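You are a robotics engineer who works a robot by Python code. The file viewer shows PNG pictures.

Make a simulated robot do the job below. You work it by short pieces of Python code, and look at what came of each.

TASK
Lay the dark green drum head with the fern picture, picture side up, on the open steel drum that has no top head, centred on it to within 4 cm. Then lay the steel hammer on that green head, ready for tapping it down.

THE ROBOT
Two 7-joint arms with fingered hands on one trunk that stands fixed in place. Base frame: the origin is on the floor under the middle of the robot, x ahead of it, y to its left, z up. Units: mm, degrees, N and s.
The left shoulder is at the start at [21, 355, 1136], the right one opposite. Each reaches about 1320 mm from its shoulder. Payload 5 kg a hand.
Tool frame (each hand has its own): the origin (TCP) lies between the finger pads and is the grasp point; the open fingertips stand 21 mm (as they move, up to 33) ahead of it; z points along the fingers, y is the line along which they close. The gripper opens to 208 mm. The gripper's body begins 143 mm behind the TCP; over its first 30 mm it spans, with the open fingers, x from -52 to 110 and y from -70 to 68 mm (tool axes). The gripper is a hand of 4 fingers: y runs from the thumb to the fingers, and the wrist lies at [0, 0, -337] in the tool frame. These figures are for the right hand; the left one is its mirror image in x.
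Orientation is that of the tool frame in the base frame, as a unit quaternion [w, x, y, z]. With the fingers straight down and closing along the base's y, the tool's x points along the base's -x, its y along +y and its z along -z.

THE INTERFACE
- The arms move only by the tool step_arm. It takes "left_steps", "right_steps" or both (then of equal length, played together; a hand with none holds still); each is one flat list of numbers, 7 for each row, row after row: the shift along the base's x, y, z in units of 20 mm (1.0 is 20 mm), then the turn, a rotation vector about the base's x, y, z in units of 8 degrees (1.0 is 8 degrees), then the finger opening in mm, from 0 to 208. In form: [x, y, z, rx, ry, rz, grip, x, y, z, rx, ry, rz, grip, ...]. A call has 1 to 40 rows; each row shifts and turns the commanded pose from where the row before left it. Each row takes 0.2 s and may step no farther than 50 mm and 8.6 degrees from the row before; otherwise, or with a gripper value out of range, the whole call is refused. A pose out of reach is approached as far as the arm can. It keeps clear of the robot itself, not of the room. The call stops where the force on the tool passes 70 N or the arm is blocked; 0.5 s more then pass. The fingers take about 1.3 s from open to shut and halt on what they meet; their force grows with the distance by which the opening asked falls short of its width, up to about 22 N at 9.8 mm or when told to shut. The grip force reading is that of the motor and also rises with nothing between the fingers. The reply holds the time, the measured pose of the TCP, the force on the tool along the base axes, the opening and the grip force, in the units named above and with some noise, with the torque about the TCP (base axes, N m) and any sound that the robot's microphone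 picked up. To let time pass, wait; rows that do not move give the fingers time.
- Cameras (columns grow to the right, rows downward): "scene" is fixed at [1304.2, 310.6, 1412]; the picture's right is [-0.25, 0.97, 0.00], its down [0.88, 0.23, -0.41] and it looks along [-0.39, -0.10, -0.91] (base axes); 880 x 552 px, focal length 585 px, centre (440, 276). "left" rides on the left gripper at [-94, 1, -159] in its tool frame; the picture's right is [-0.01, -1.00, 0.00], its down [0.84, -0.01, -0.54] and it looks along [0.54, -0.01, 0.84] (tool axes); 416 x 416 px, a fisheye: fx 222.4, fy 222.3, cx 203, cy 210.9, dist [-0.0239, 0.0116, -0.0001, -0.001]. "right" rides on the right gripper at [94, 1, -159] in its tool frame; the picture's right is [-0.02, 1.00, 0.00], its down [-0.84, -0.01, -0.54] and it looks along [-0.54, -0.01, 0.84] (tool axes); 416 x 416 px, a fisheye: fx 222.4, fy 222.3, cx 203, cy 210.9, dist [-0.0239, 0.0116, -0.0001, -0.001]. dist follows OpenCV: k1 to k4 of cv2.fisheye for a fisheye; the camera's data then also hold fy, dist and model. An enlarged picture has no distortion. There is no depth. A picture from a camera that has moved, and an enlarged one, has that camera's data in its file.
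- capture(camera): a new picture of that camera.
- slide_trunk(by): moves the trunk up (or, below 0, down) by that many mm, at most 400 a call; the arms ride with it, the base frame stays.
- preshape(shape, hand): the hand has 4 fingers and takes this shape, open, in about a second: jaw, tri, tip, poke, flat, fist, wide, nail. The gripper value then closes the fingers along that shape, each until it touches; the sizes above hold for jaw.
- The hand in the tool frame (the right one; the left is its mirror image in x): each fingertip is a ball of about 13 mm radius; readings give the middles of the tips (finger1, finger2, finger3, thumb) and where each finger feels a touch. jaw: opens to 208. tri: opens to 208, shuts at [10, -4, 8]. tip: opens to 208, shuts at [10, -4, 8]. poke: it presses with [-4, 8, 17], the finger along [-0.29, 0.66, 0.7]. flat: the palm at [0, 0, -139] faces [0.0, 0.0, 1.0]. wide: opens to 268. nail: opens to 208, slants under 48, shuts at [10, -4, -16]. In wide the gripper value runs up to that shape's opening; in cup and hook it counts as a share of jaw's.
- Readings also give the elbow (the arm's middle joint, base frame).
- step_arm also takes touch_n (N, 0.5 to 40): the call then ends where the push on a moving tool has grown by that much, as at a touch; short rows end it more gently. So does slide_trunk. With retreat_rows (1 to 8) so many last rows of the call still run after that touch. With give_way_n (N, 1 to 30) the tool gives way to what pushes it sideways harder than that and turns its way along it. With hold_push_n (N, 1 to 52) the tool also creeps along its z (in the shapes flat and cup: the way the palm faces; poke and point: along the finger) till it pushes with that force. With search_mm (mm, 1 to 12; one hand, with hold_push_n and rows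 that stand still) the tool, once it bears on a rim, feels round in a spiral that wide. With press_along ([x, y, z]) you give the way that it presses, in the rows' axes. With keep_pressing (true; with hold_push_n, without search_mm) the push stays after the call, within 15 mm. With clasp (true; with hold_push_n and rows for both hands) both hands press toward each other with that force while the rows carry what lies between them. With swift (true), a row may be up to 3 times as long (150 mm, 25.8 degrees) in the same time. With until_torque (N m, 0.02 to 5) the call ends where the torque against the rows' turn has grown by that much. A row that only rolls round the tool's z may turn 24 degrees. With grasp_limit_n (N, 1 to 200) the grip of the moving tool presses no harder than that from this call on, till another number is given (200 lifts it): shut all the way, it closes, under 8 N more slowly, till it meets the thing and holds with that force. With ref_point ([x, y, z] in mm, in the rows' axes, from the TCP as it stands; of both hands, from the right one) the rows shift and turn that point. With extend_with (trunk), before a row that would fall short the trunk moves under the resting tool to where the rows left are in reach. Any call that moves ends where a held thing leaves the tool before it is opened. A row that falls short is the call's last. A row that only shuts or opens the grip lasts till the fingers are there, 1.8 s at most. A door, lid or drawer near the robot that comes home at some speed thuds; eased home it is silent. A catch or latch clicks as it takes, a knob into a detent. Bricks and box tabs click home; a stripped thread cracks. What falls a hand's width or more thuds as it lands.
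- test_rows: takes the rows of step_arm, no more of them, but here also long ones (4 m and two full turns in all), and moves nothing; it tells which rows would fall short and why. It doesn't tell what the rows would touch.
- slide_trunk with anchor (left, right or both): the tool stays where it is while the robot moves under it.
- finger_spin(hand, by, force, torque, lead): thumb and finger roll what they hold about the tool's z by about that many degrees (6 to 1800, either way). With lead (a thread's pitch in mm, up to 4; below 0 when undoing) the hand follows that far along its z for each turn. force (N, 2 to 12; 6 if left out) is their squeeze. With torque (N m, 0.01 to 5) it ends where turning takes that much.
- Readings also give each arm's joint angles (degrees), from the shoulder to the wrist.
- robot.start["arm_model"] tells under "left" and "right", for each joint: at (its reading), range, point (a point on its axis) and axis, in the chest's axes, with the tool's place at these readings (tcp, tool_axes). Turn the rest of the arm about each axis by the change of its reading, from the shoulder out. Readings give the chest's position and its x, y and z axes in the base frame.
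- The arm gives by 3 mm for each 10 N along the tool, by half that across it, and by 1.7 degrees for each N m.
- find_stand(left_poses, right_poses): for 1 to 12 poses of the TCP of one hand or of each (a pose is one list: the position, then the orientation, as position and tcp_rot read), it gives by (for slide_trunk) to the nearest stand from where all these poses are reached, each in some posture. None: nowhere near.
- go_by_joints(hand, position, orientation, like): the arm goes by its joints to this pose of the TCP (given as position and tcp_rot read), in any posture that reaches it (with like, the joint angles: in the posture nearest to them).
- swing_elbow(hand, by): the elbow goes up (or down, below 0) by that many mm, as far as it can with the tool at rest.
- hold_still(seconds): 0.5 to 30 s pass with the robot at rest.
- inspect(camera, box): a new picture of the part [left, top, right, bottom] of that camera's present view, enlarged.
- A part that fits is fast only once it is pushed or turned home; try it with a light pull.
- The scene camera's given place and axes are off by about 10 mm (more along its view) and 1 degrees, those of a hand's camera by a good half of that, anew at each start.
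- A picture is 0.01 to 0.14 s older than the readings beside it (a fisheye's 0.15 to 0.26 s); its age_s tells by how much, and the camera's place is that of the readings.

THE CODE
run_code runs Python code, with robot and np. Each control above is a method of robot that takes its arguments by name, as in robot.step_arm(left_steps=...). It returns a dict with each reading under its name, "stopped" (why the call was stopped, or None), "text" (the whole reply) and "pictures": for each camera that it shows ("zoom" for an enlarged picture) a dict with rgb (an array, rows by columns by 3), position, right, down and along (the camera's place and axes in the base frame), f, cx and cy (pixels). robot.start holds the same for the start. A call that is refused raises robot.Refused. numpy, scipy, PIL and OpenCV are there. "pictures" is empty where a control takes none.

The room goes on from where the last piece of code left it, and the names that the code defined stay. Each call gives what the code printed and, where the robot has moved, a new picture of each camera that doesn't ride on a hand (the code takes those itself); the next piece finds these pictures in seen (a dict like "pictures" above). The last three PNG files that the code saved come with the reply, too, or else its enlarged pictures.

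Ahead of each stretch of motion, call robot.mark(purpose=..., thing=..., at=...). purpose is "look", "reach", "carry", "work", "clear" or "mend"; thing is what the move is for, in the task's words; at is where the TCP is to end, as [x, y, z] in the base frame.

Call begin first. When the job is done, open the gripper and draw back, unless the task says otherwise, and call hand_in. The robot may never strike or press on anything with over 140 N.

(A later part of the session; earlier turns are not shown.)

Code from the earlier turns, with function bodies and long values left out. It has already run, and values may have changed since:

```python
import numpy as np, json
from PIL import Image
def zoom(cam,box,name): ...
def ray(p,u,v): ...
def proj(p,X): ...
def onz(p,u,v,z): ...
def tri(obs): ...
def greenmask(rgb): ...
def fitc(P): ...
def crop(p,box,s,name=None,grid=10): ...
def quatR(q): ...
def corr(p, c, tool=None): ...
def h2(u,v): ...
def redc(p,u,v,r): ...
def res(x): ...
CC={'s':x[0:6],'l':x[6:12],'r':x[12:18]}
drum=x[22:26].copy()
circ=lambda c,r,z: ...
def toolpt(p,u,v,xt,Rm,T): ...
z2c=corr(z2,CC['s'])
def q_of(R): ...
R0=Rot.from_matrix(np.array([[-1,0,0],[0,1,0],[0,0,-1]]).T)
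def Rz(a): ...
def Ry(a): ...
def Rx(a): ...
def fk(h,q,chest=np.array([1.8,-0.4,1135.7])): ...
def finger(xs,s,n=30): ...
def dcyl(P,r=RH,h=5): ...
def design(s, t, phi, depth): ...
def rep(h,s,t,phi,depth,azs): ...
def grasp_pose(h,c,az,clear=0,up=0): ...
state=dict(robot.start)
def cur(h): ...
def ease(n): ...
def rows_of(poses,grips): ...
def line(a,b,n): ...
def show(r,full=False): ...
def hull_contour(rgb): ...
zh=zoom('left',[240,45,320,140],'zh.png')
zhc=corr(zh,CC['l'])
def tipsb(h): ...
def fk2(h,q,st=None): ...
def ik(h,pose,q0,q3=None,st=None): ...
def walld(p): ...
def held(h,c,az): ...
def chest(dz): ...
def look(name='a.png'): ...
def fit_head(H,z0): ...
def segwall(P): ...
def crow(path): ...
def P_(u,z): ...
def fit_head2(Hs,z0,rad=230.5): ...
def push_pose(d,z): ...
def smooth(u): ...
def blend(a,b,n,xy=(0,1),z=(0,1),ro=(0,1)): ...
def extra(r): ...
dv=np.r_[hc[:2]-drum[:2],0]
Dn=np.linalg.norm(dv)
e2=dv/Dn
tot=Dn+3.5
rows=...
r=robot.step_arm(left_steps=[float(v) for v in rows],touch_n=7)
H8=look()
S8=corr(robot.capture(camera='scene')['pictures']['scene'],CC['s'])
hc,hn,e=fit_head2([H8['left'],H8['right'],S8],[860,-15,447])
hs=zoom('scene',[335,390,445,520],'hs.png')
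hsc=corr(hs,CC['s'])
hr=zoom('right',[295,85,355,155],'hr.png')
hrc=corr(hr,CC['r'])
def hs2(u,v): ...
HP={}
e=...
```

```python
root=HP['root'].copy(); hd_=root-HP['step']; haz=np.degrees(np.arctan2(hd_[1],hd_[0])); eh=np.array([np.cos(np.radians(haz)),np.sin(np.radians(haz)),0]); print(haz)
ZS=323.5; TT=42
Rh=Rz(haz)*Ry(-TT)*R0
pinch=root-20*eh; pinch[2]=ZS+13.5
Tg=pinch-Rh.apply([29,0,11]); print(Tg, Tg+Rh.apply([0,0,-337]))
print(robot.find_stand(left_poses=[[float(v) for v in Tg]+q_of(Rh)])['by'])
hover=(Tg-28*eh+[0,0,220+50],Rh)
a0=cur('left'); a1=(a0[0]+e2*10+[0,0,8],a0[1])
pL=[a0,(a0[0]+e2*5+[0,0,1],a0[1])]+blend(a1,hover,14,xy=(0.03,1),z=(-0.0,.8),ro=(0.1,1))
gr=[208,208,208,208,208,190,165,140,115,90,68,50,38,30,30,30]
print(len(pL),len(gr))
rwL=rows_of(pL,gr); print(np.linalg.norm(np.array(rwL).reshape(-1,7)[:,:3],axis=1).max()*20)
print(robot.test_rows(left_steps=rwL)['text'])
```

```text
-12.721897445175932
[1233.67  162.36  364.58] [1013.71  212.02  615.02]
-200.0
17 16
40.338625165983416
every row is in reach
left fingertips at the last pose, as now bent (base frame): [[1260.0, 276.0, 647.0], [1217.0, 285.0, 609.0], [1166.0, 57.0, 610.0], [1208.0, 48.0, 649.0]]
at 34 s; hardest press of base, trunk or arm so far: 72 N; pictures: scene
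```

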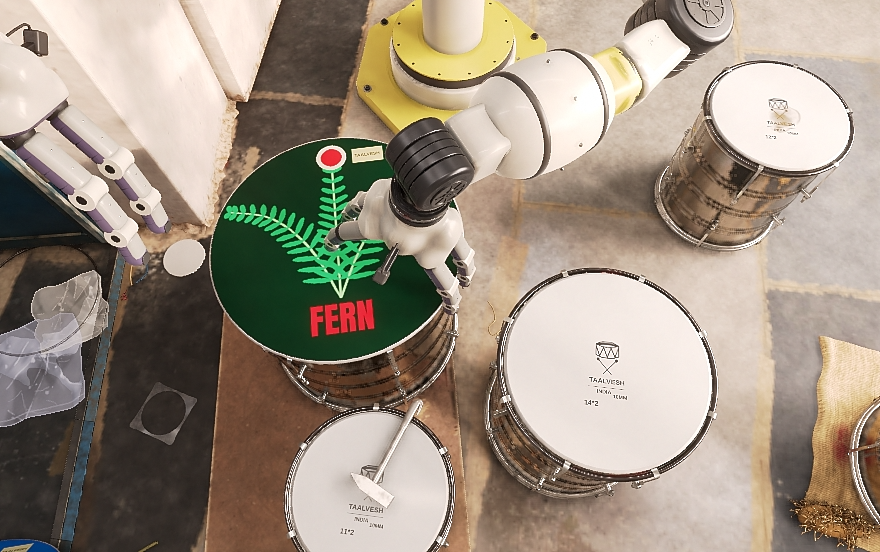

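```python
robot.mark(purpose='clear',thing='dark green drum head with the fern picture',at=[float(v) for v in pL[3][0]])
robot.mark(purpose='reach',thing='steel hammer',at=[float(v) for v in Tg])
r=robot.step_arm(left_steps=rwL); show(r); extra(r)
assert r['stopped'] is None
r=robot.slide_trunk(by=-220); show(r); extra(r)
print(state['left_fingertips'],tipsb('left'),state['chest axes'])
print('wall',segwall(fk2('right',state['right_joint angles'])[2]))
H9=look()
hz=zoom('left',[140,120,270,280],'hz.png'); hzc=corr(hz,CC['l'])
Image.fromarray(hz['rgb']).resize((832,832),Image.LANCZOS).save('hz.png')
```

```text
stopped None t 37.3
left [1207.5, 168.1, 636.0] F [-0.4, 1.2, 0.9] T [0.01, 0.01, 0.04] w 37.3 gf 5.3 elbow [556.7, 401.6, 836.0] q [90.9, 9.0, -68.9, 38.8, -120.9, 57.6, -72.5]
right [1079.4, -240.3, 789.8] F [0.1, 0.6, 0.4] T [-0.03, -0.02, -0.03] w 206.9 gf 0.0 elbow [556.2, -408.1, 899.8] q [97.0, 9.0, -46.6, 42.5, 49.0, -97.0, -75.3]
chest [30.5, 0.7, 876.4]
[]
stopped None t 40.7
left [1207.3, 168.5, 415.1] F [1.4, -0.6, -1.3] T [0.01, -0.06, 0.02] w 30.0 gf 0.0 elbow [607.8, 493.5, 603.8] q [107.5, 19.8, -74.6, 62.4, -122.8, 62.1, -57.9]
right [1080.5, -242.0, 570.0] F [0.4, -0.3, -1.1] T [0.05, 0.01, -0.02] w 206.9 gf 0.0 elbow [624.4, -438.4, 600.4] q [105.0, 11.8, -35.2, 63.7, 41.2, -109.4, -70.1]
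chest [102.5, -0.6, 658.6]
[]
[[-28.9, 26.7, 7.3], [29.1, 26.8, 7.4], [28.9, -27.3, 7.8], [-29.3, -28.3, 8.1]] [[1238.93  188.76  428.89]
 [1196.78  198.34  390.22]
 [1185.34  145.46  390.03]
 [1227.7   134.91  428.54]] [[0.9125, 0.0, -0.4092], [0.0001, 1.0, 0.0], [0.4092, -0.0001, 0.9125]]
wall 111.58761616076265
hz.png (416, 416, 3) {'position': array([1172.4,  176.1,  596.8]), 'right': array([-0.21, -0.98,  0.01]), 'down': array([-0.97,  0.2 , -0.16]), 'along': array([ 0.15, -0.04, -0.99]), 'f': 530.5, 'cx': 202.2, 'cy': 238.9, 'age_s': 0.202}
at 41 s; hardest press of base, trunk or arm so far: 72 N; pictures: scene, a.png, hz.png
```

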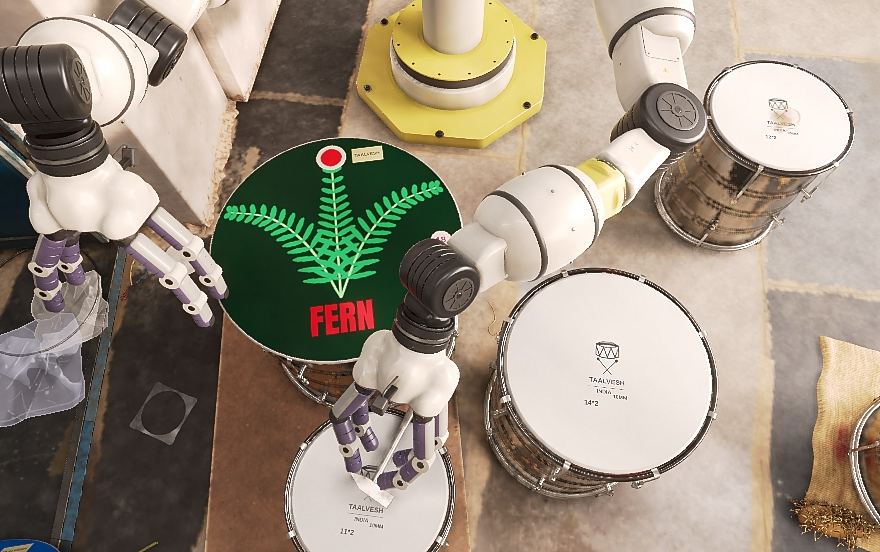

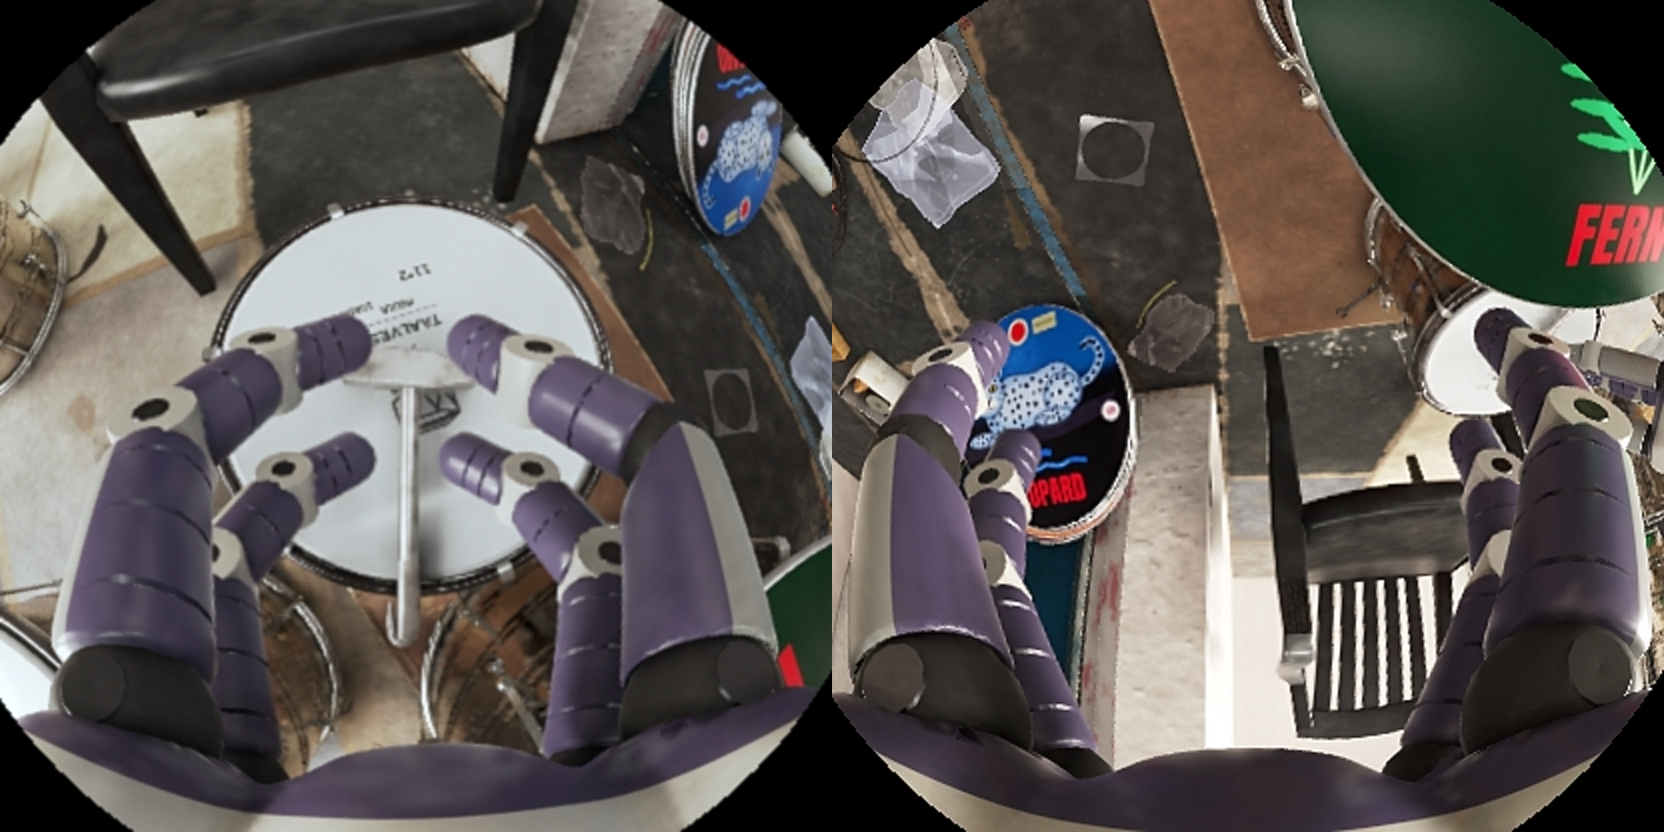

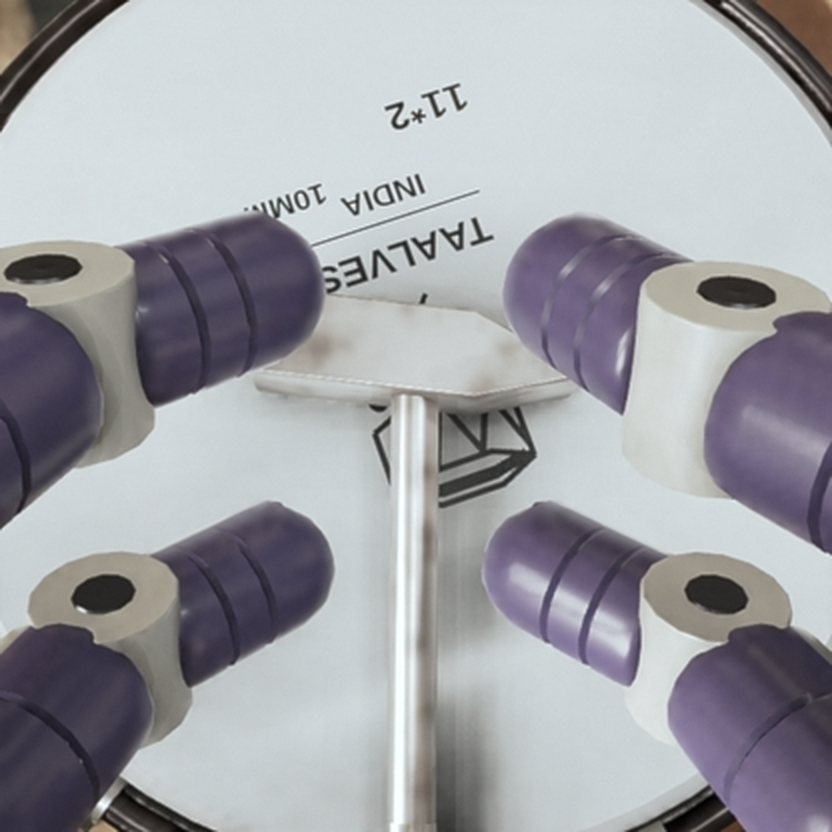

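```python
print(tri([(hzc,*h2(415,398)),(zhc,177.7,235),(hrc,*h2(272,598)),(hsc,*hs2(367,780))]))
print('logo',tri([(hzc,*h2(535,455)),(zhc,194.5,253.5),(hrc,*h2(217,526)),(hsc,*hs2(263,657))]))
print('india',tri([(hzc,*h2(383,195)),(hrc,*h2(155,719)),(z2c,396,448),(zhc,*h2(322,365))]))
pt,Rr=cur('left'); tb=tipsb('left'); mid=(tb[1]+tb[2])/2
print('tip px',proj(hzc,tb)*2+.5)
nh=np.array([-eh[1],eh[0],0])
for uv,z in (((415,400),335),((414,480),334),((413,700),332),((412.5,820),331)):
    X=onz(hzc,*h2(*uv),z); print(X,(X-mid)@eh,(X-mid)@nh)
X=onz(hzc,*h2(415,391),346); print('near top edge',X,(X-mid)@eh)
X=onz(hzc,*h2(408,568),390); print('apparent mid',X-mid,(X-mid)@nh)
```

```text
(array([1238.07,  159.83,  335.66]), [array([-6.6, -5.9]), array([2.3, 1.8]), array([-3.6, -0.5]), array([ 3.7, -2.9])])
logo (array([1219.36,  130.37,  323.47]), [array([-5.2, -6.8]), array([2.2, 2.2]), array([-2.6, -0.2]), array([ 4. , -2.7])])
india (array([1301.35,  154.32,  322.5 ]), [array([-5.3, -8.6]), array([-2.3, -2.2]), array([ 3.1, -1.8]), array([1.7, 2.2])])
tip px [[236.76 281.2 ]
 [258.49 556.63]
 [530.62 556.04]
 [561.28 279.56]]
[1233.97  157.28  335.  ] 45.074839008345826 -4.809895368253434
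[1213.85  161.97  334.  ] 24.412996497112108 -4.661911444589651
[1160.18  174.06  332.  ] -30.597337353067008 -4.692583725766845
[1132.04  180.38  331.  ] -59.43671324024644 -4.719011562185163
near top edge [1233.67  157.55  346.  ] 44.720428984739996
apparent mid [-2.83 -2.07 -0.13] -2.644384408720238
at 41 s; hardest press of base, trunk or arm so far: 72 N; pictures: none, as the robot has not moved
```

```python
p0=cur('left'); goal=p0[0]+27*eh-1*nh+[0,0,-46]
rw=rows_of(blend(p0,(goal,p0[1]),6,xy=(0,.8)),[30,30,26,26,26,26])
r=robot.step_arm(left_steps=rw); show(r); print(tipsb('left'))
r=robot.step_arm(left_steps=[0,0,-0.1,0,0,0,26]*6,touch_n=2.5); show(r); extra(r); print(tipsb('left'))
hz2=zoom('left',[150,150,260,280],'hz.png'); hz2c=corr(hz2,CC['l'])
Image.fromarray(hz2['rgb']).resize((832,832),Image.LANCZOS).save('hz.png')
```

```text
stopped None t 42.5
left [1233.9, 160.2, 369.1] F [-0.3, -0.2, -0.2] T [0.02, -0.04, 0.0] w 24.8 gf 0.1 elbow [615.4, 461.4, 585.3] q [105.7, 16.2, -75.2, 54.9, -123.1, 57.5, -60.6]
right [1080.2, -241.1, 569.8] F [0.0, -0.1, -0.7] T [0.01, -0.01, 0.0] w 206.9 gf 0.2 elbow [624.4, -438.4, 600.4] q [105.1, 11.7, -35.2, 63.7, 41.2, -109.4, -70.1]
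chest [102.6, -0.6, 658.1]
[[1266.37  179.51  382.14]
 [1224.68  188.54  342.69]
 [1212.74  139.78  344.68]
 [1255.9   130.21  381.5 ]]
stopped stopped in row 3 (left hand): the force on the tool changed by as much as was asked; the commanded pose now lies on the row's line, as far along as the tool got t 43.5
left [1233.8, 161.6, 369.3] F [-0.5, -1.2, 0.3] T [0.02, 0.04, 0.03] w 24.8 gf 0.1 elbow [617.1, 461.5, 587.1] q [105.6, 16.3, -75.2, 55.0, -123.2, 57.5, -60.6]
right [1080.1, -241.1, 570.1] F [-0.4, -0.3, 1.5] T [0.01, 0.01, 0.02] w 206.9 gf 0.0 elbow [624.4, -438.4, 600.4] q [105.1, 11.7, -35.2, 63.7, 41.2, -109.5, -70.1]
chest [102.6, -0.6, 658.1]
['left_touch: [-, [37.1, 22.8, 23.6], -, -]']
[[1266.22  180.99  382.35]
 [1224.48  189.95  342.93]
 [1212.68  141.15  344.86]
 [1255.89  131.65  381.65]]
hz.png (416, 416, 3) {'position': array([1198. ,  168.2,  550.5]), 'right': array([-0.2 , -0.98,  0.01]), 'down': array([-0.97,  0.2 , -0.16]), 'along': array([ 0.16, -0.04, -0.99]), 'f': 672.5, 'cx': 201.0, 'cy': 193.9, 'age_s': 0.185}
at 44 s; hardest press of base, trunk or arm so far: 72 N; pictures: scene, hz.png
```

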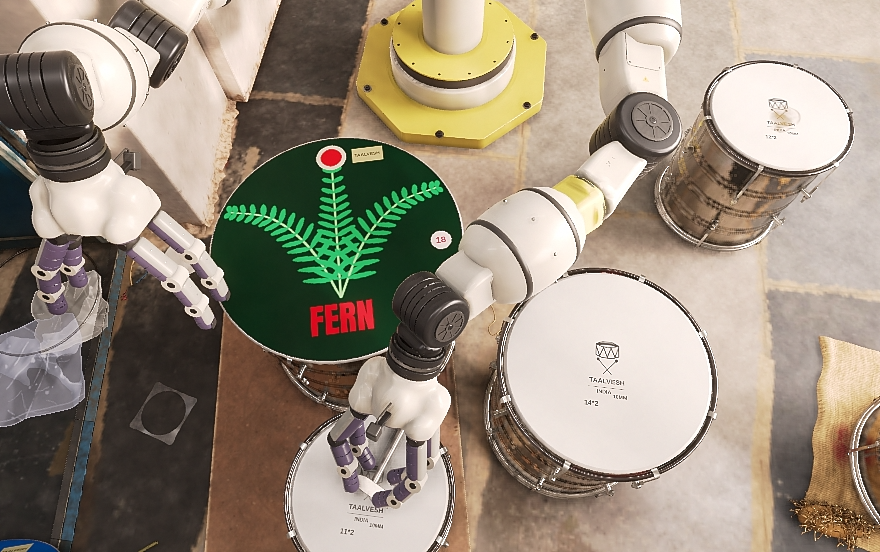

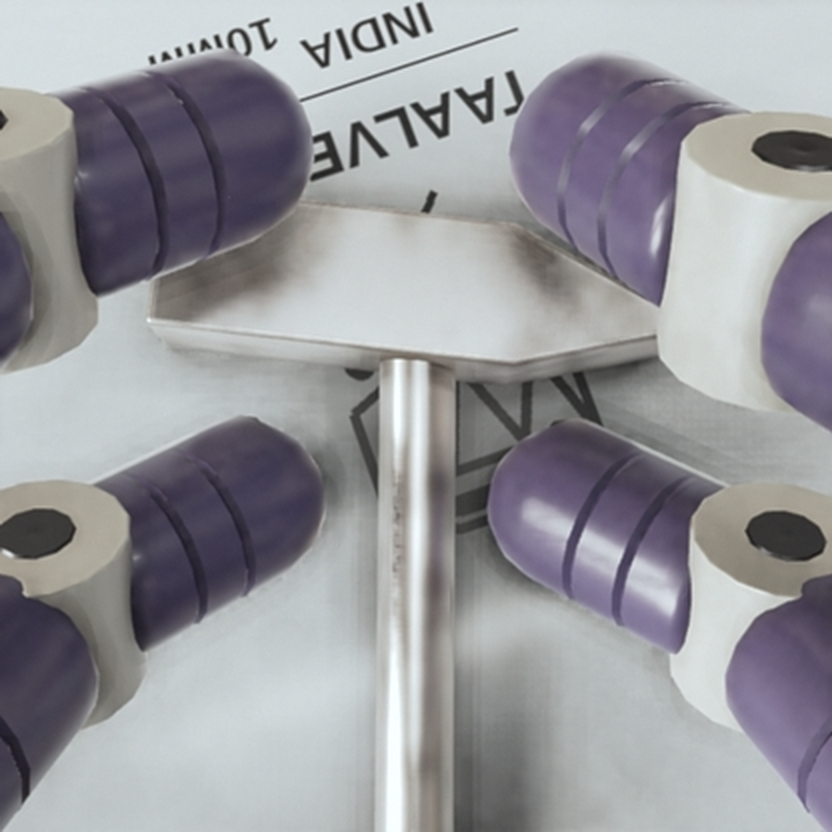

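```python
r=robot.step_arm(left_steps=[float(-1.3*nh[0]/20),float(-1.3*nh[1]/20),-2.2/20,0,0,0,26, 0,0,0,0,0,0,0, 0,0,0,0,0,0,0, 0,0,0,0,0,0,0]); show(r); extra(r); print(state['left_fingertips'],tipsb('left'))
hz3=zoom('left',[150,150,260,280],'hz.png')
Image.fromarray(hz3['rgb']).resize((832,832),Image.LANCZOS).save('hz.png')
```

```text
stopped None t 45.5
left [1233.1, 160.7, 369.1] F [0.2, 0.8, 4.1] T [0.0, 0.03, -0.01] w 1.0 gf 21.6 elbow [617.1, 461.5, 587.1] q [105.6, 16.2, -75.2, 55.1, -123.3, 57.5, -60.5]
right [1080.0, -241.1, 570.3] F [-0.1, 0.5, 0.3] T [0.06, 0.01, 0.03] w 206.9 gf 0.1 elbow [624.4, -438.4, 600.4] q [105.1, 11.7, -35.2, 63.7, 41.2, -109.4, -70.1]
chest [102.5, -0.6, 658.2]
['left_mean force: [0.96, -0.07, 2.9]', 'left_touch: [-, [31.9, 5.8, 9.4], [31.9, -5.8, 11.2], -]', 'right_mean force: [-0.17, 0.18, 0.12]']
[[-28.9, 10.7, 7.8], [28.7, 13.1, 6.9], [28.9, -13.7, 6.6], [-29.7, -8.0, 6.8]] [[1261.49  165.35  382.62]
 [1219.63  177.09  344.75]
 [1213.45  151.01  344.88]
 [1257.35  147.12  383.93]]
hz.png (416, 416, 3) {'position': array([1198. ,  168.2,  549.4]), 'right': array([-0.2 , -0.98,  0.01]), 'down': array([-0.97,  0.2 , -0.16]), 'along': array([ 0.16, -0.04, -0.99]), 'f': 672.5, 'cx': 201.0, 'cy': 193.9, 'age_s': 0.194}
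at 46 s; hardest press of base, trunk or arm so far: 72 N; pictures: scene, hz.png
```

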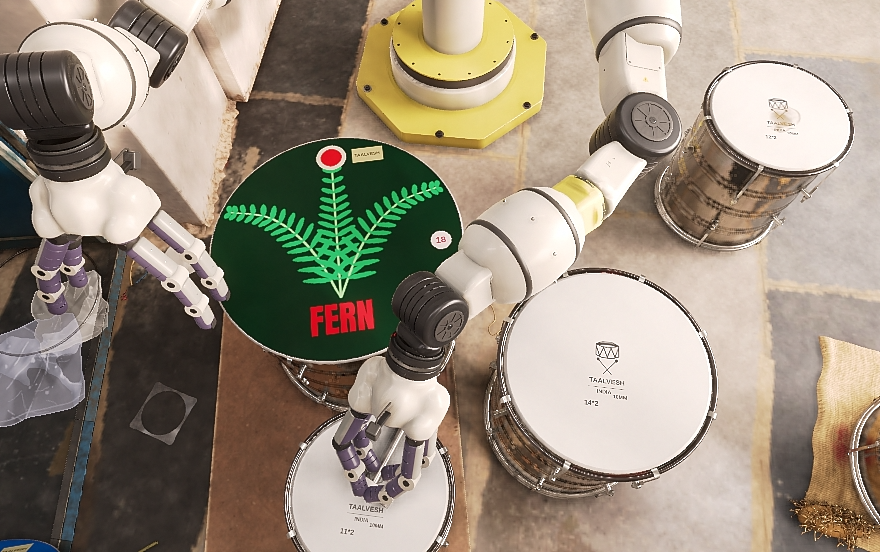

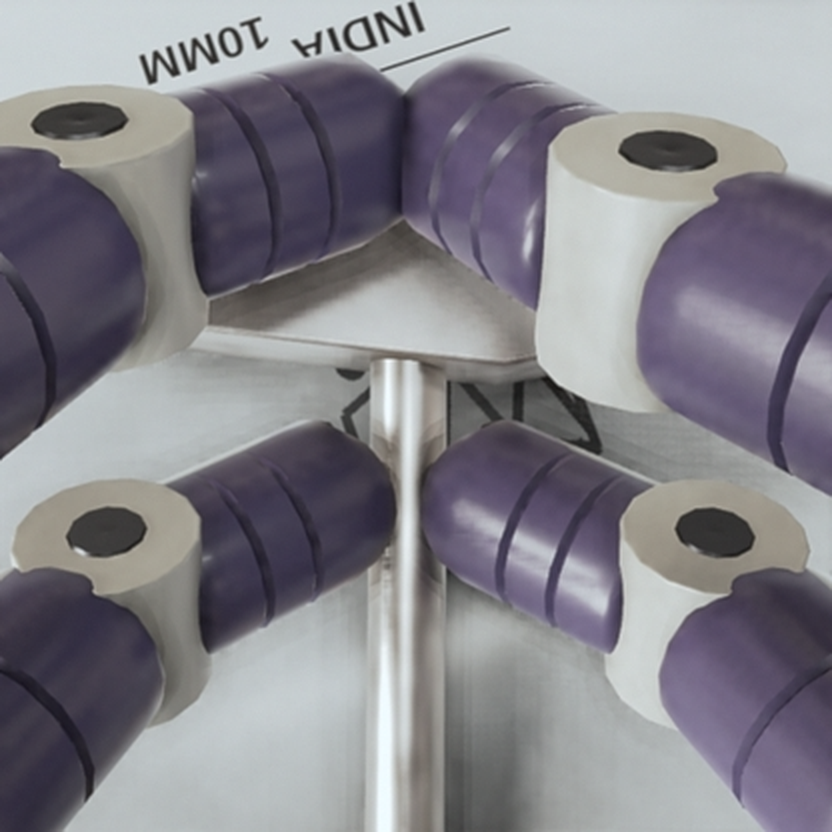

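```python
place_root=np.array([945,15,0.])
robot.mark(purpose='carry',thing='steel hammer',at=[float(Tg[0]+place_root[0]-root[0]),float(Tg[1]+place_root[1]-root[1]),490.])
rows=[]
for dz in (3,4,5,5,0,0): rows+=[0,0,dz/20,0,0,0,0]
r=robot.step_arm(left_steps=rows); show(r); extra(r); print(state['left_fingertips'],tipsb('left'))
hz4=zoom('left',[140,150,270,350],'hz.png')
Image.fromarray(hz4['rgb']).resize((832,832),Image.LANCZOS).save('hz.png')
sz=zoom('scene',[300,330,470,530],'sz.png')
```

```text
stopped None t 46.9
left [1234.4, 161.1, 383.3] F [-0.1, -0.4, -4.0] T [0.0, -0.04, 0.0] w 0.0 gf 21.6 elbow [614.3, 464.0, 589.5] q [106.4, 16.3, -75.0, 55.2, -122.8, 58.3, -60.7]
right [1080.2, -241.1, 570.0] F [0.4, -0.4, -0.1] T [0.0, -0.03, 0.04] w 206.9 gf 0.0 elbow [624.4, -438.4, 600.4] q [105.2, 11.7, -35.2, 63.7, 41.2, -109.5, -70.1]
chest [104.9, 0.3, 658.3]
['left_mean force: [-0.11, 0.78, -3.59]', 'left_touch: [-, [35.9, 6.2, 20.2], [35.9, -6.1, 20.7], -]', 'right_mean force: [0.28, -0.11, 0.1]']
[[-28.9, 10.7, 7.8], [29.1, 9.9, 5.7], [29.6, -10.0, 5.7], [-29.7, -8.0, 6.8]] [[1262.79  165.75  396.82]
 [1219.16  174.61  359.58]
 [1214.46  155.26  359.28]
 [1258.65  147.52  398.13]]
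hz.png (416, 416, 3) {'position': array([1197.7,  167.9,  565.1]), 'right': array([-0.21, -0.98,  0.01]), 'down': array([-0.97,  0.2 , -0.16]), 'along': array([ 0.16, -0.04, -0.99]), 'f': 395.8, 'cx': 203.1, 'cy': 115.0, 'age_s': 0.174}
sz.png (552, 880, 3) {'position': array([1304.2,  310.6, 1412. ]), 'right': array([-0.25,  0.97,  0.  ]), 'down': array([ 0.88,  0.23, -0.41]), 'along': array([-0.39, -0.1 , -0.91]), 'f': 1615.1, 'cx': 591.8, 'cy': -149.0, 'age_s': 0.118}
at 47 s; hardest press of base, trunk or arm so far: 72 N; pictures: scene, hz.png, sz.png
```

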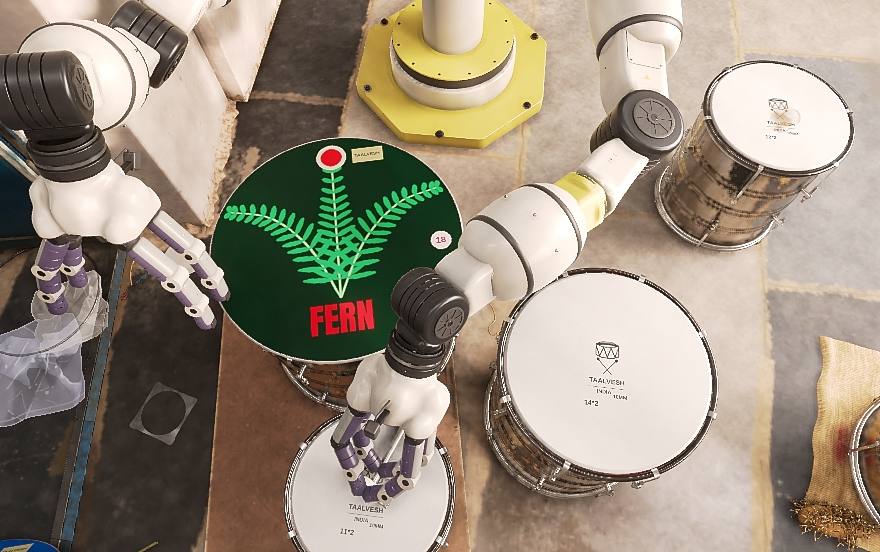

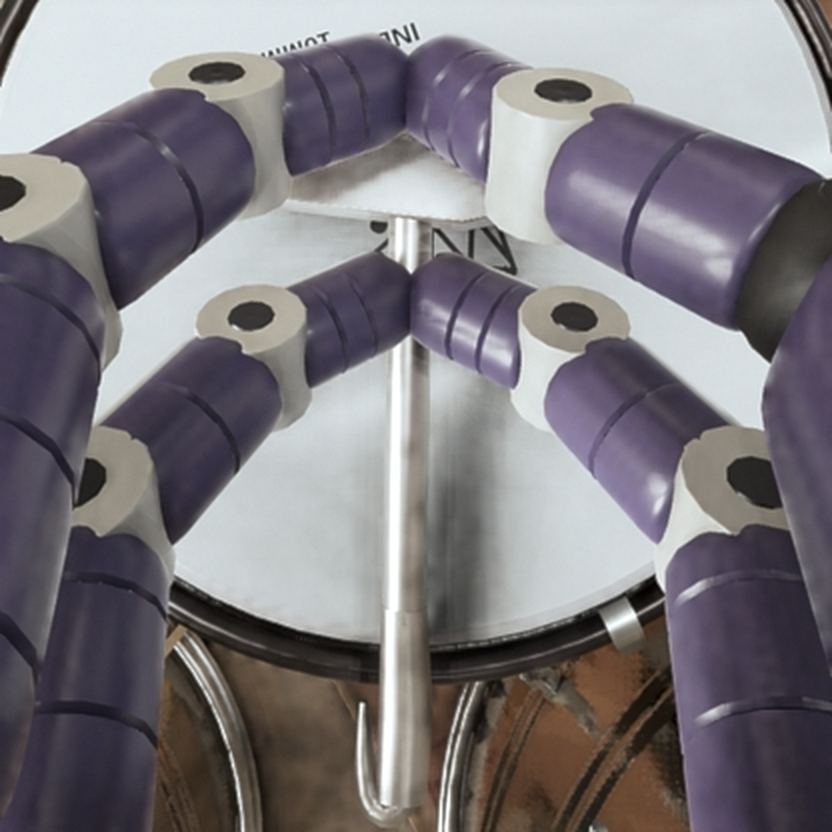

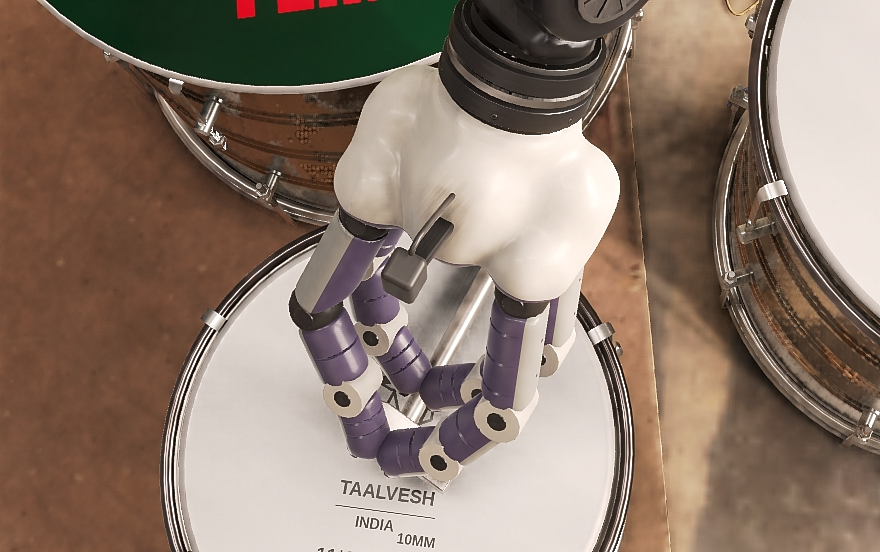

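```python
hz4c=corr(hz4,CC['l']); hz3c=corr(hz3,CC['l'])
# distances along the handle seen from the left camera, now and at the hover
pts4={'root':(405,218),'step':(405,611),'end':(402,808)}
for n,uv in pts4.items():
    print(n,[onz(hz4c,*h2(*uv),z).round(1) for z in (325,330,335,340,345)])
print('before: root',onz(hz3c,*h2(408,360),341),'step',onz(hzc,*h2(412.5,823),336))
rz=zoom('right',[290,130,400,220],'rz.png')
Image.fromarray(rz['rgb']).resize((832,832),Image.LANCZOS).save('rz.png')
Ts=[];Fs=[]
for i in range(12):
    c=robot.capture(camera='left')
    if 'left_ft_torque' in c: Ts.append(c['left_ft_torque']);Fs.append(c['left_contact_force'])
print(c.keys()); 
if Ts: print(np.mean(Ts,0),np.std(Ts,0),np.mean(Fs,0),c.get('left_touch'),c['time_s'])
```

```text
root [array([1241.7,  155.9,  325. ]), array([1240.8,  156.1,  330. ]), array([1239.9,  156.3,  335. ]), array([1239. ,  156.6,  340. ]), array([1238.1,  156.8,  345. ])]
step [array([1128.7,  180.4,  325. ]), array([1130.1,  180.2,  330. ]), array([1131.5,  179.9,  335. ]), array([1132.9,  179.6,  340. ]), array([1134.4,  179.4,  345. ])]
end [array([1078.5,  192.2,  325. ]), array([1081. ,  191.7,  330. ]), array([1083.4,  191.2,  335. ]), array([1085.9,  190.7,  340. ]), array([1088.3,  190.2,  345. ])]
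before: root [1237.27  156.23  341.  ] step [1132.12  180.45  336.  ]
rz.png (416, 416, 3) {'position': array([ 933.9, -260.4,  683.8]), 'right': array([-0.13,  0.99,  0.01]), 'down': array([0.58, 0.07, 0.81]), 'along': array([ 0.81,  0.11, -0.58]), 'f': 444.3, 'cx': -184.3, 'cy': 318.2, 'age_s': 0.223}
dict_keys(['stopped', 'text', 'taken', 'pictures'])
at 47 s; hardest press of base, trunk or arm so far: 72 N; pictures: rz.png
```

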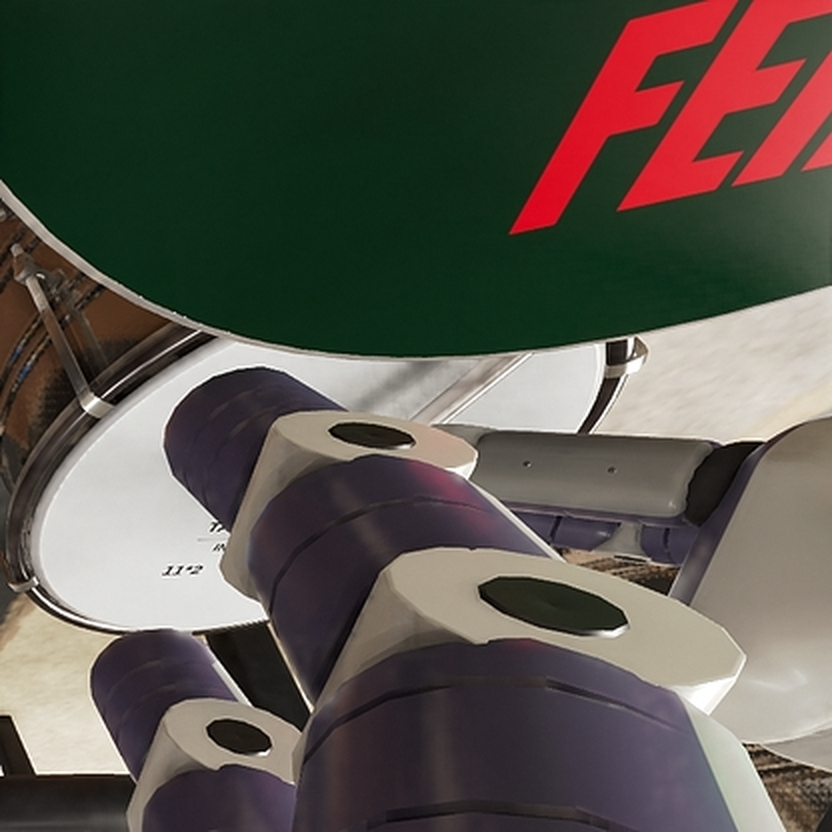

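```python
p0=cur('left')
robot.mark(purpose='mend',thing='steel hammer',at=[float(v) for v in p0[0]-40*eh+[0,0,-8]])
rows=[]
for d,dz in ((3,0),(6,0),(8,0),(8,0),(7,0),(5,-1),(3,-2.5),(0,-2.5),(0,-1.5)):
    rows+=[float(-eh[0]*d/20),float(-eh[1]*d/20),dz/20,0,0,0,0]
r=robot.step_arm(left_steps=rows); show(r); extra(r); print(state['left_fingertips'],tipsb('left'))
hz5=zoom('left',[140,150,270,350],'hz.png')
Image.fromarray(hz5['rgb']).resize((832,832),Image.LANCZOS).save('hz.png')
```

```text
stopped None t 49.2
left [1195.3, 167.3, 374.9] F [1.2, -0.4, -1.7] T [0.01, -0.08, -0.07] w 0.0 gf 22.0 elbow [604.4, 509.6, 580.1] q [105.0, 21.4, -75.7, 65.8, -125.1, 60.5, -55.0]
right [1080.2, -241.2, 569.7] F [-0.4, -0.1, 0.7] T [-0.05, 0.0, 0.01] w 206.9 gf 0.0 elbow [624.4, -438.4, 600.4] q [105.1, 11.7, -35.2, 63.7, 41.2, -109.4, -70.1]
chest [104.7, 0.3, 658.5]
['left_touch: [-, [35.8, 5.4, 20.2], [35.7, -6.5, 20.0], -]']
[[-28.9, 10.7, 7.8], [28.7, 9.2, 5.7], [29.6, -10.0, 5.7], [-29.7, -8.0, 6.8]] [[1223.7   171.88  388.44]
 [1180.22  180.14  351.48]
 [1175.36  161.55  350.86]
 [1219.53  153.65  389.7 ]]
hz.png (416, 416, 3) {'position': array([1159.7,  176.9,  556.9]), 'right': array([-0.21, -0.98,  0.01]), 'down': array([-0.97,  0.2 , -0.16]), 'along': array([ 0.16, -0.04, -0.99]), 'f': 395.8, 'cx': 203.1, 'cy': 115.0, 'age_s': 0.169}
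at 49 s; hardest press of base, trunk or arm so far: 72 N; pictures: scene, hz.png
```

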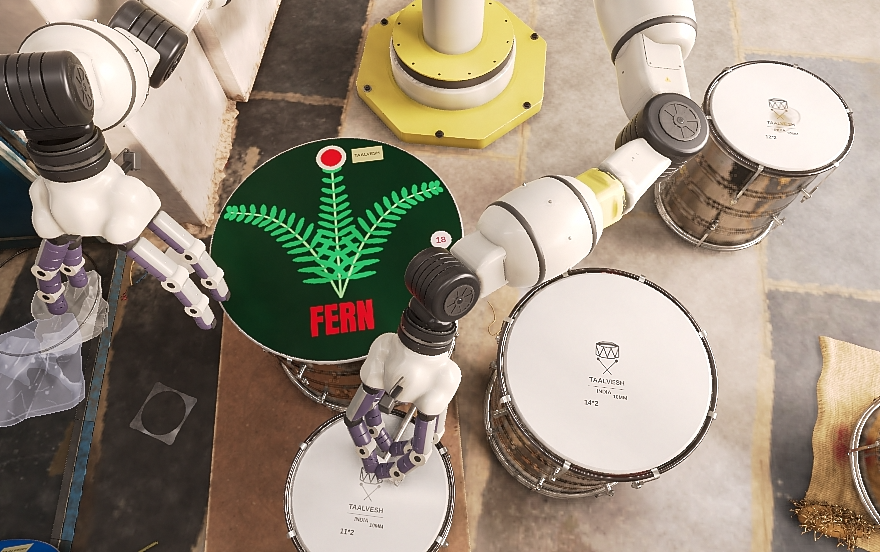

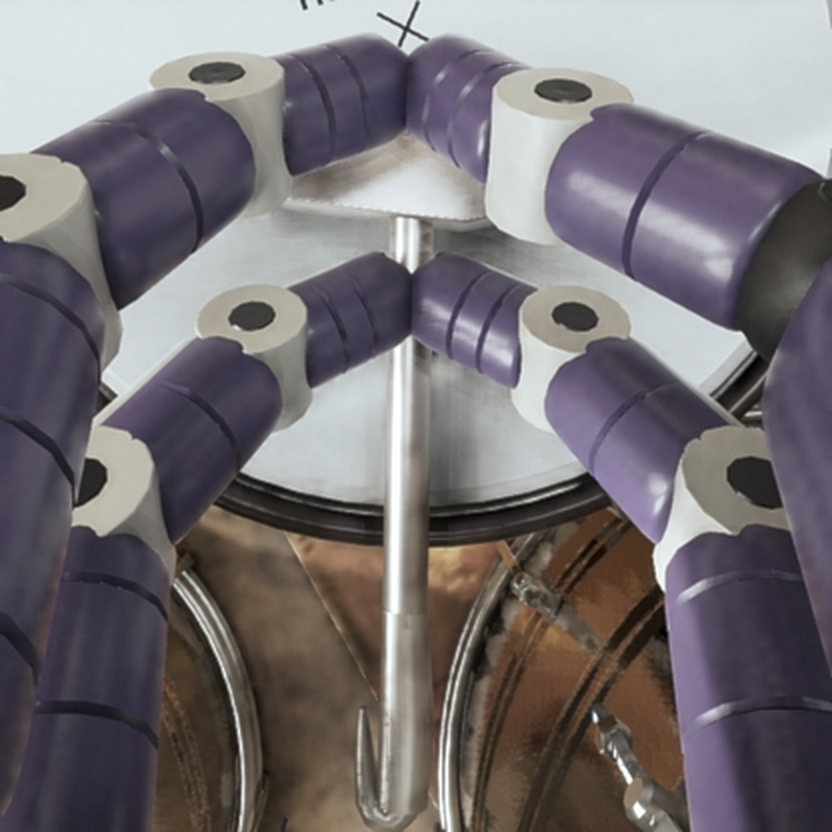

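```python
r=robot.step_arm(left_steps=[0,0,-0.05,0,0,0,24, 0,0,0.1,0,0,0,45]); show(r); extra(r)
r=robot.preshape(shape='nail',hand='left'); show(r); extra(r); print(state['left_fingertips'],tipsb('left'))
hz6=zoom('left',[140,150,270,350],'hz.png'); hz6c=corr(hz6,CC['l'])
Image.fromarray(hz6['rgb']).resize((832,832),Image.LANCZOS).save('hz.png')
```

```text
stopped None t 50.1
left [1195.3, 167.6, 375.2] F [0.3, 0.5, -0.1] T [-0.01, 0.02, -0.02] w 44.7 gf 0.1 elbow [604.4, 509.6, 580.1] q [105.1, 21.4, -75.7, 65.7, -125.0, 60.5, -55.0]
right [1080.2, -241.0, 569.7] F [0.7, 0.1, 0.4] T [-0.01, -0.01, 0.02] w 206.9 gf 0.1 elbow [624.4, -438.4, 600.4] q [105.1, 11.7, -35.2, 63.7, 41.2, -109.4, -70.1]
chest [104.7, 0.3, 658.5]
[]
stopped None t 51.0
left [1193.0, 167.9, 375.3] F [-0.6, -0.7, -0.5] T [0.03, -0.02, 0.0] w 195.1 gf 0.0 elbow [604.4, 509.6, 580.1] q [105.1, 21.3, -75.7, 65.7, -125.0, 60.5, -55.0]
right [1080.1, -241.2, 569.9] F [-0.3, -1.0, 0.6] T [0.0, 0.02, 0.02] w 206.9 gf 0.1 elbow [624.4, -438.4, 600.4] q [105.1, 11.7, -35.2, 63.7, 41.2, -109.4, -70.1]
chest [104.7, 0.3, 658.5]
[]
[[-28.4, 115.9, 8.4], [28.0, 116.3, 8.7], [28.4, -116.7, 8.2], [-29.4, -114.9, 8.9]] [[1244.34  275.22  387.87]
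 [1203.69  284.63  349.91]
 [1152.32   57.37  350.4 ]
 [1195.12   49.72  388.54]]
hz.png (416, 416, 3) {'position': array([1159.1,  177.8,  557.4]), 'right': array([-0.21, -0.98,  0.01]), 'down': array([-0.97,  0.2 , -0.16]), 'along': array([ 0.16, -0.04, -0.99]), 'f': 395.8, 'cx': 203.1, 'cy': 115.0, 'age_s': 0.198}
at 51 s; hardest press of base, trunk or arm so far: 72 N; pictures: scene, hz.png
```

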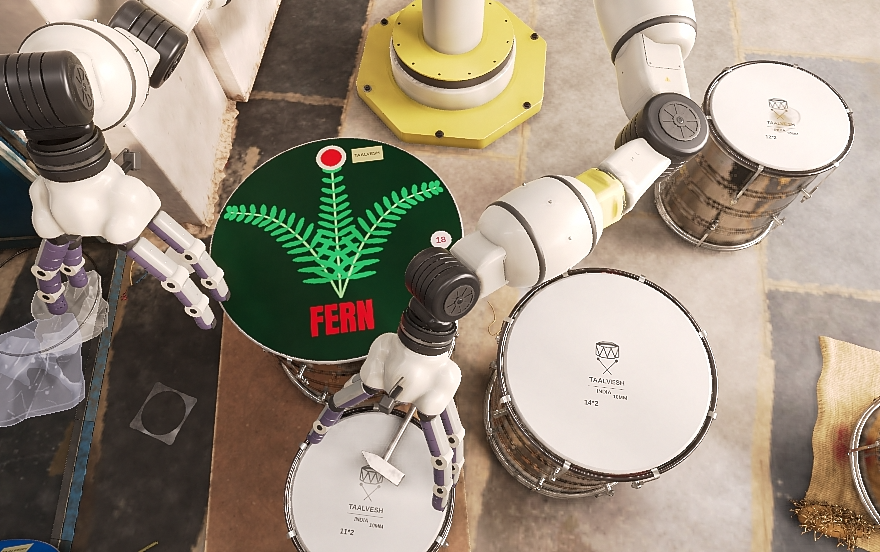

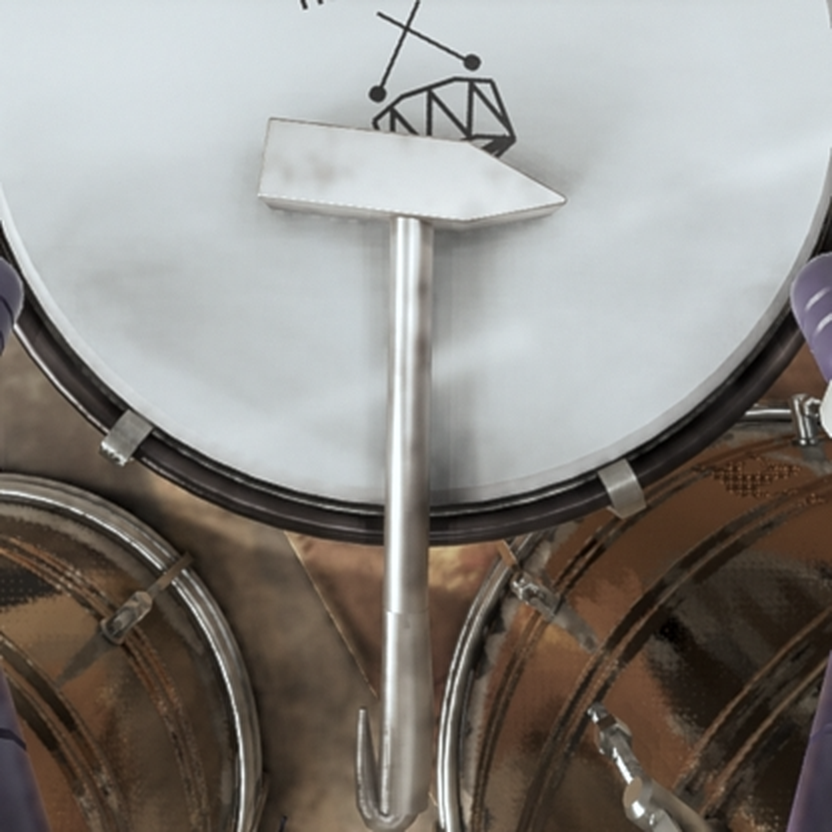

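```python
bias=2.8*eh+2.7*nh
root2=onz(hz6c,*h2(412,217),343)+bias; st2=onz(hz6c,*h2(408,612),337)+bias
hd_=root2-st2; haz2=np.degrees(np.arctan2(hd_[1],hd_[0])); print(root2,st2,haz2)
eh2=np.array([np.cos(np.radians(haz2)),np.sin(np.radians(haz2)),0]); nh2=np.array([-eh2[1],eh2[0],0])
Rh2=Rz(haz2)*Ry(-27)*R0
pinch2=root2-22*eh2; pinch2[2]=339
Tg2=pinch2-Rh2.apply([29,0,-16]); w=Tg2+Rh2.apply([0,0,-337]); print(Tg2,w,np.linalg.norm(w-fk2('left',state['left_joint angles'])[2][1]))
pre=(Tg2+Rh2.apply([0,0,-32]),Rh2); print(pre[0],cur('left')[0])
rw=rows_of(blend(cur('left'),pre,7),[175,140,110,80,55,38,30])+[0,0,0,0,0,0,30]
print(robot.test_rows(left_steps=rw+rows_of([pre,(Tg2,Rh2)],30))['text'])
robot.mark(purpose='mend',thing='steel hammer',at=[float(v) for v in Tg2])
r=robot.step_arm(left_steps=rw); show(r); extra(r); print(state['left_fingertips'],tipsb('left'))
hz7=zoom('left',[140,150,270,300],'hz.png'); hz7c=corr(hz7,CC['l'])
Image.fromarray(hz7['rgb']).resize((832,832),Image.LANCZOS).save('hz.png')
```

```text
[1201.63  167.16  343.  ] [1098.57  190.87  337.  ] -12.953144145857857
[1212.45  164.67  337.91] [1063.35  198.97  638.18] 953.4373369715961
[1198.29  167.93  366.42] [1193.   167.9  375.3]
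every row is in reach
left fingertips at the last pose, as now bent (base frame): [[1269.0, 273.0, 344.0], [1219.0, 284.0, 318.0], [1166.0, 56.0, 318.0], [1216.0, 43.0, 344.0]]
stopped None t 53.3
left [1199.1, 167.7, 365.8] F [0.0, 0.2, 0.9] T [0.08, -0.02, 0.0] w 73.1 gf 0.0 elbow [630.1, 409.3, 621.2] q [109.8, 10.1, -74.3, 42.2, -112.5, 71.2, -71.2]
right [1080.2, -241.0, 569.7] F [-0.5, 0.5, 0.1] T [0.0, 0.0, 0.02] w 206.9 gf 0.1 elbow [624.4, -438.4, 600.4] q [105.1, 11.7, -35.2, 63.7, 41.2, -109.4, -70.1]
chest [104.8, 0.3, 658.4]
[]
[[-29.6, 41.0, -3.3], [28.3, 39.6, -5.3], [28.8, -43.2, -1.2], [-29.4, -54.5, 7.7]] [[1232.45  202.2   382.11]
 [1180.88  212.42  357.72]
 [1163.98  131.35  353.87]
 [1216.04  107.99  372.24]]
hz.png (416, 416, 3) {'position': array([1211.5,  165.9,  551.9]), 'right': array([-0.21, -0.98,  0.01]), 'down': array([-0.97,  0.21,  0.1 ]), 'along': array([-0.1 ,  0.01, -0.99]), 'f': 568.5, 'cx': 201.9, 'cy': 165.3, 'age_s': 0.189}
at 54 s; hardest press of base, trunk or arm so far: 72 N; pictures: scene, hz.png
```

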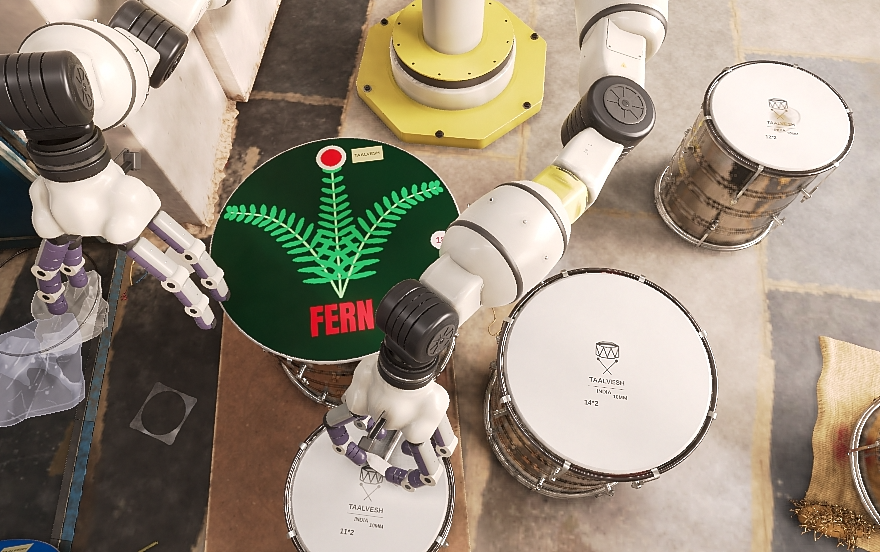

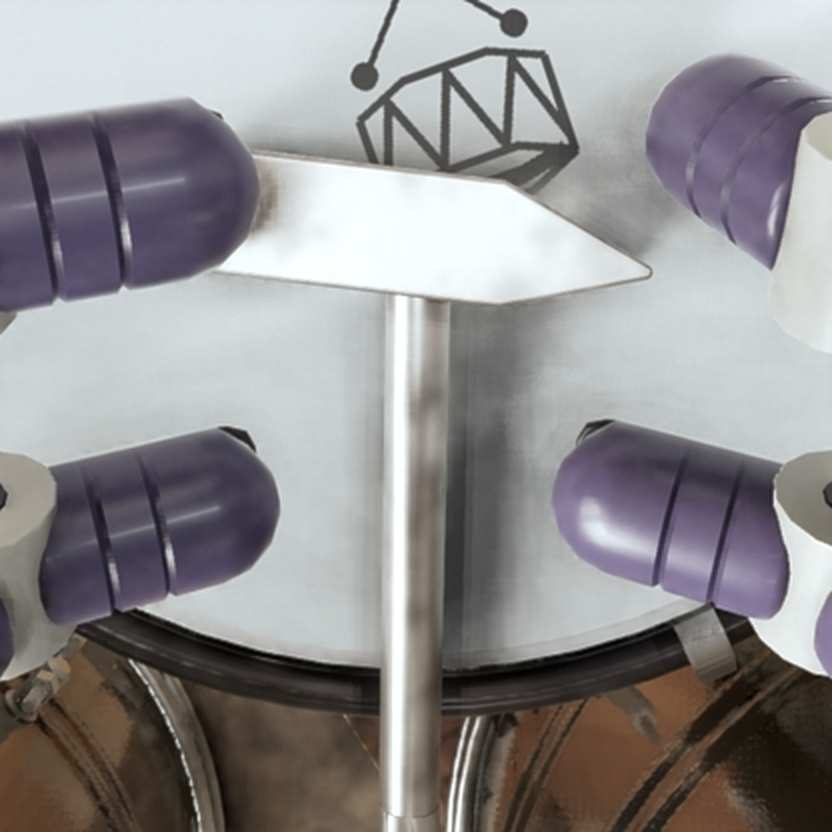

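```python
r=robot.step_arm(left_steps=[0,0,0,0,0,0,30]*3); show(r); extra(r); print(state['left_fingertips'],tipsb('left'))
hz7=zoom('left',[140,150,270,300],'hz.png'); hz7c=corr(hz7,CC['l'])
Image.fromarray(hz7['rgb']).resize((832,832),Image.LANCZOS).save('hz.png')
sz=zoom('scene',[310,380,470,520],'sz.png')
```

```text
stopped None t 54.6
left [1199.2, 167.7, 366.0] F [0.7, -0.5, -0.8] T [-0.02, -0.03, 0.01] w 28.9 gf 0.0 elbow [631.6, 407.4, 623.7] q [109.8, 10.1, -74.3, 42.1, -112.5, 71.2, -71.2]
right [1080.2, -241.1, 570.0] F [0.6, -1.0, -0.6] T [0.03, -0.04, -0.01] w 206.9 gf 0.1 elbow [624.4, -438.4, 600.4] q [105.1, 11.7, -35.2, 63.7, 41.2, -109.4, -70.1]
chest [104.7, 0.3, 658.5]
['left_mean force: [-0.09, -0.04, -0.16]', 'right_mean force: [0.15, 0.08, -0.11]']
[[-29.2, 27.1, -16.4], [29.4, 28.2, -14.8], [28.7, -28.4, -15.2], [-28.5, -28.2, -14.2]] [[1223.36  190.03  393.82]
 [1173.32  202.47  365.9 ]
 [1161.26  147.17  366.6 ]
 [1211.51  136.01  391.56]]
hz.png (416, 416, 3) {'position': array([1211.6,  165.9,  551.8]), 'right': array([-0.21, -0.98,  0.01]), 'down': array([-0.97,  0.21,  0.1 ]), 'along': array([-0.1 ,  0.01, -0.99]), 'f': 568.5, 'cx': 201.9, 'cy': 165.3, 'age_s': 0.17}
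sz.png (552, 880, 3) {'position': array([1304.2,  310.6, 1412. ]), 'right': array([-0.25,  0.97,  0.  ]), 'down': array([ 0.88,  0.23, -0.41]), 'along': array([-0.39, -0.1 , -0.91]), 'f': 2307.3, 'cx': 637.1, 'cy': -410.1, 'age_s': 0.113}
at 55 s; hardest press of base, trunk or arm so far: 72 N; pictures: scene, hz.png, sz.png
```

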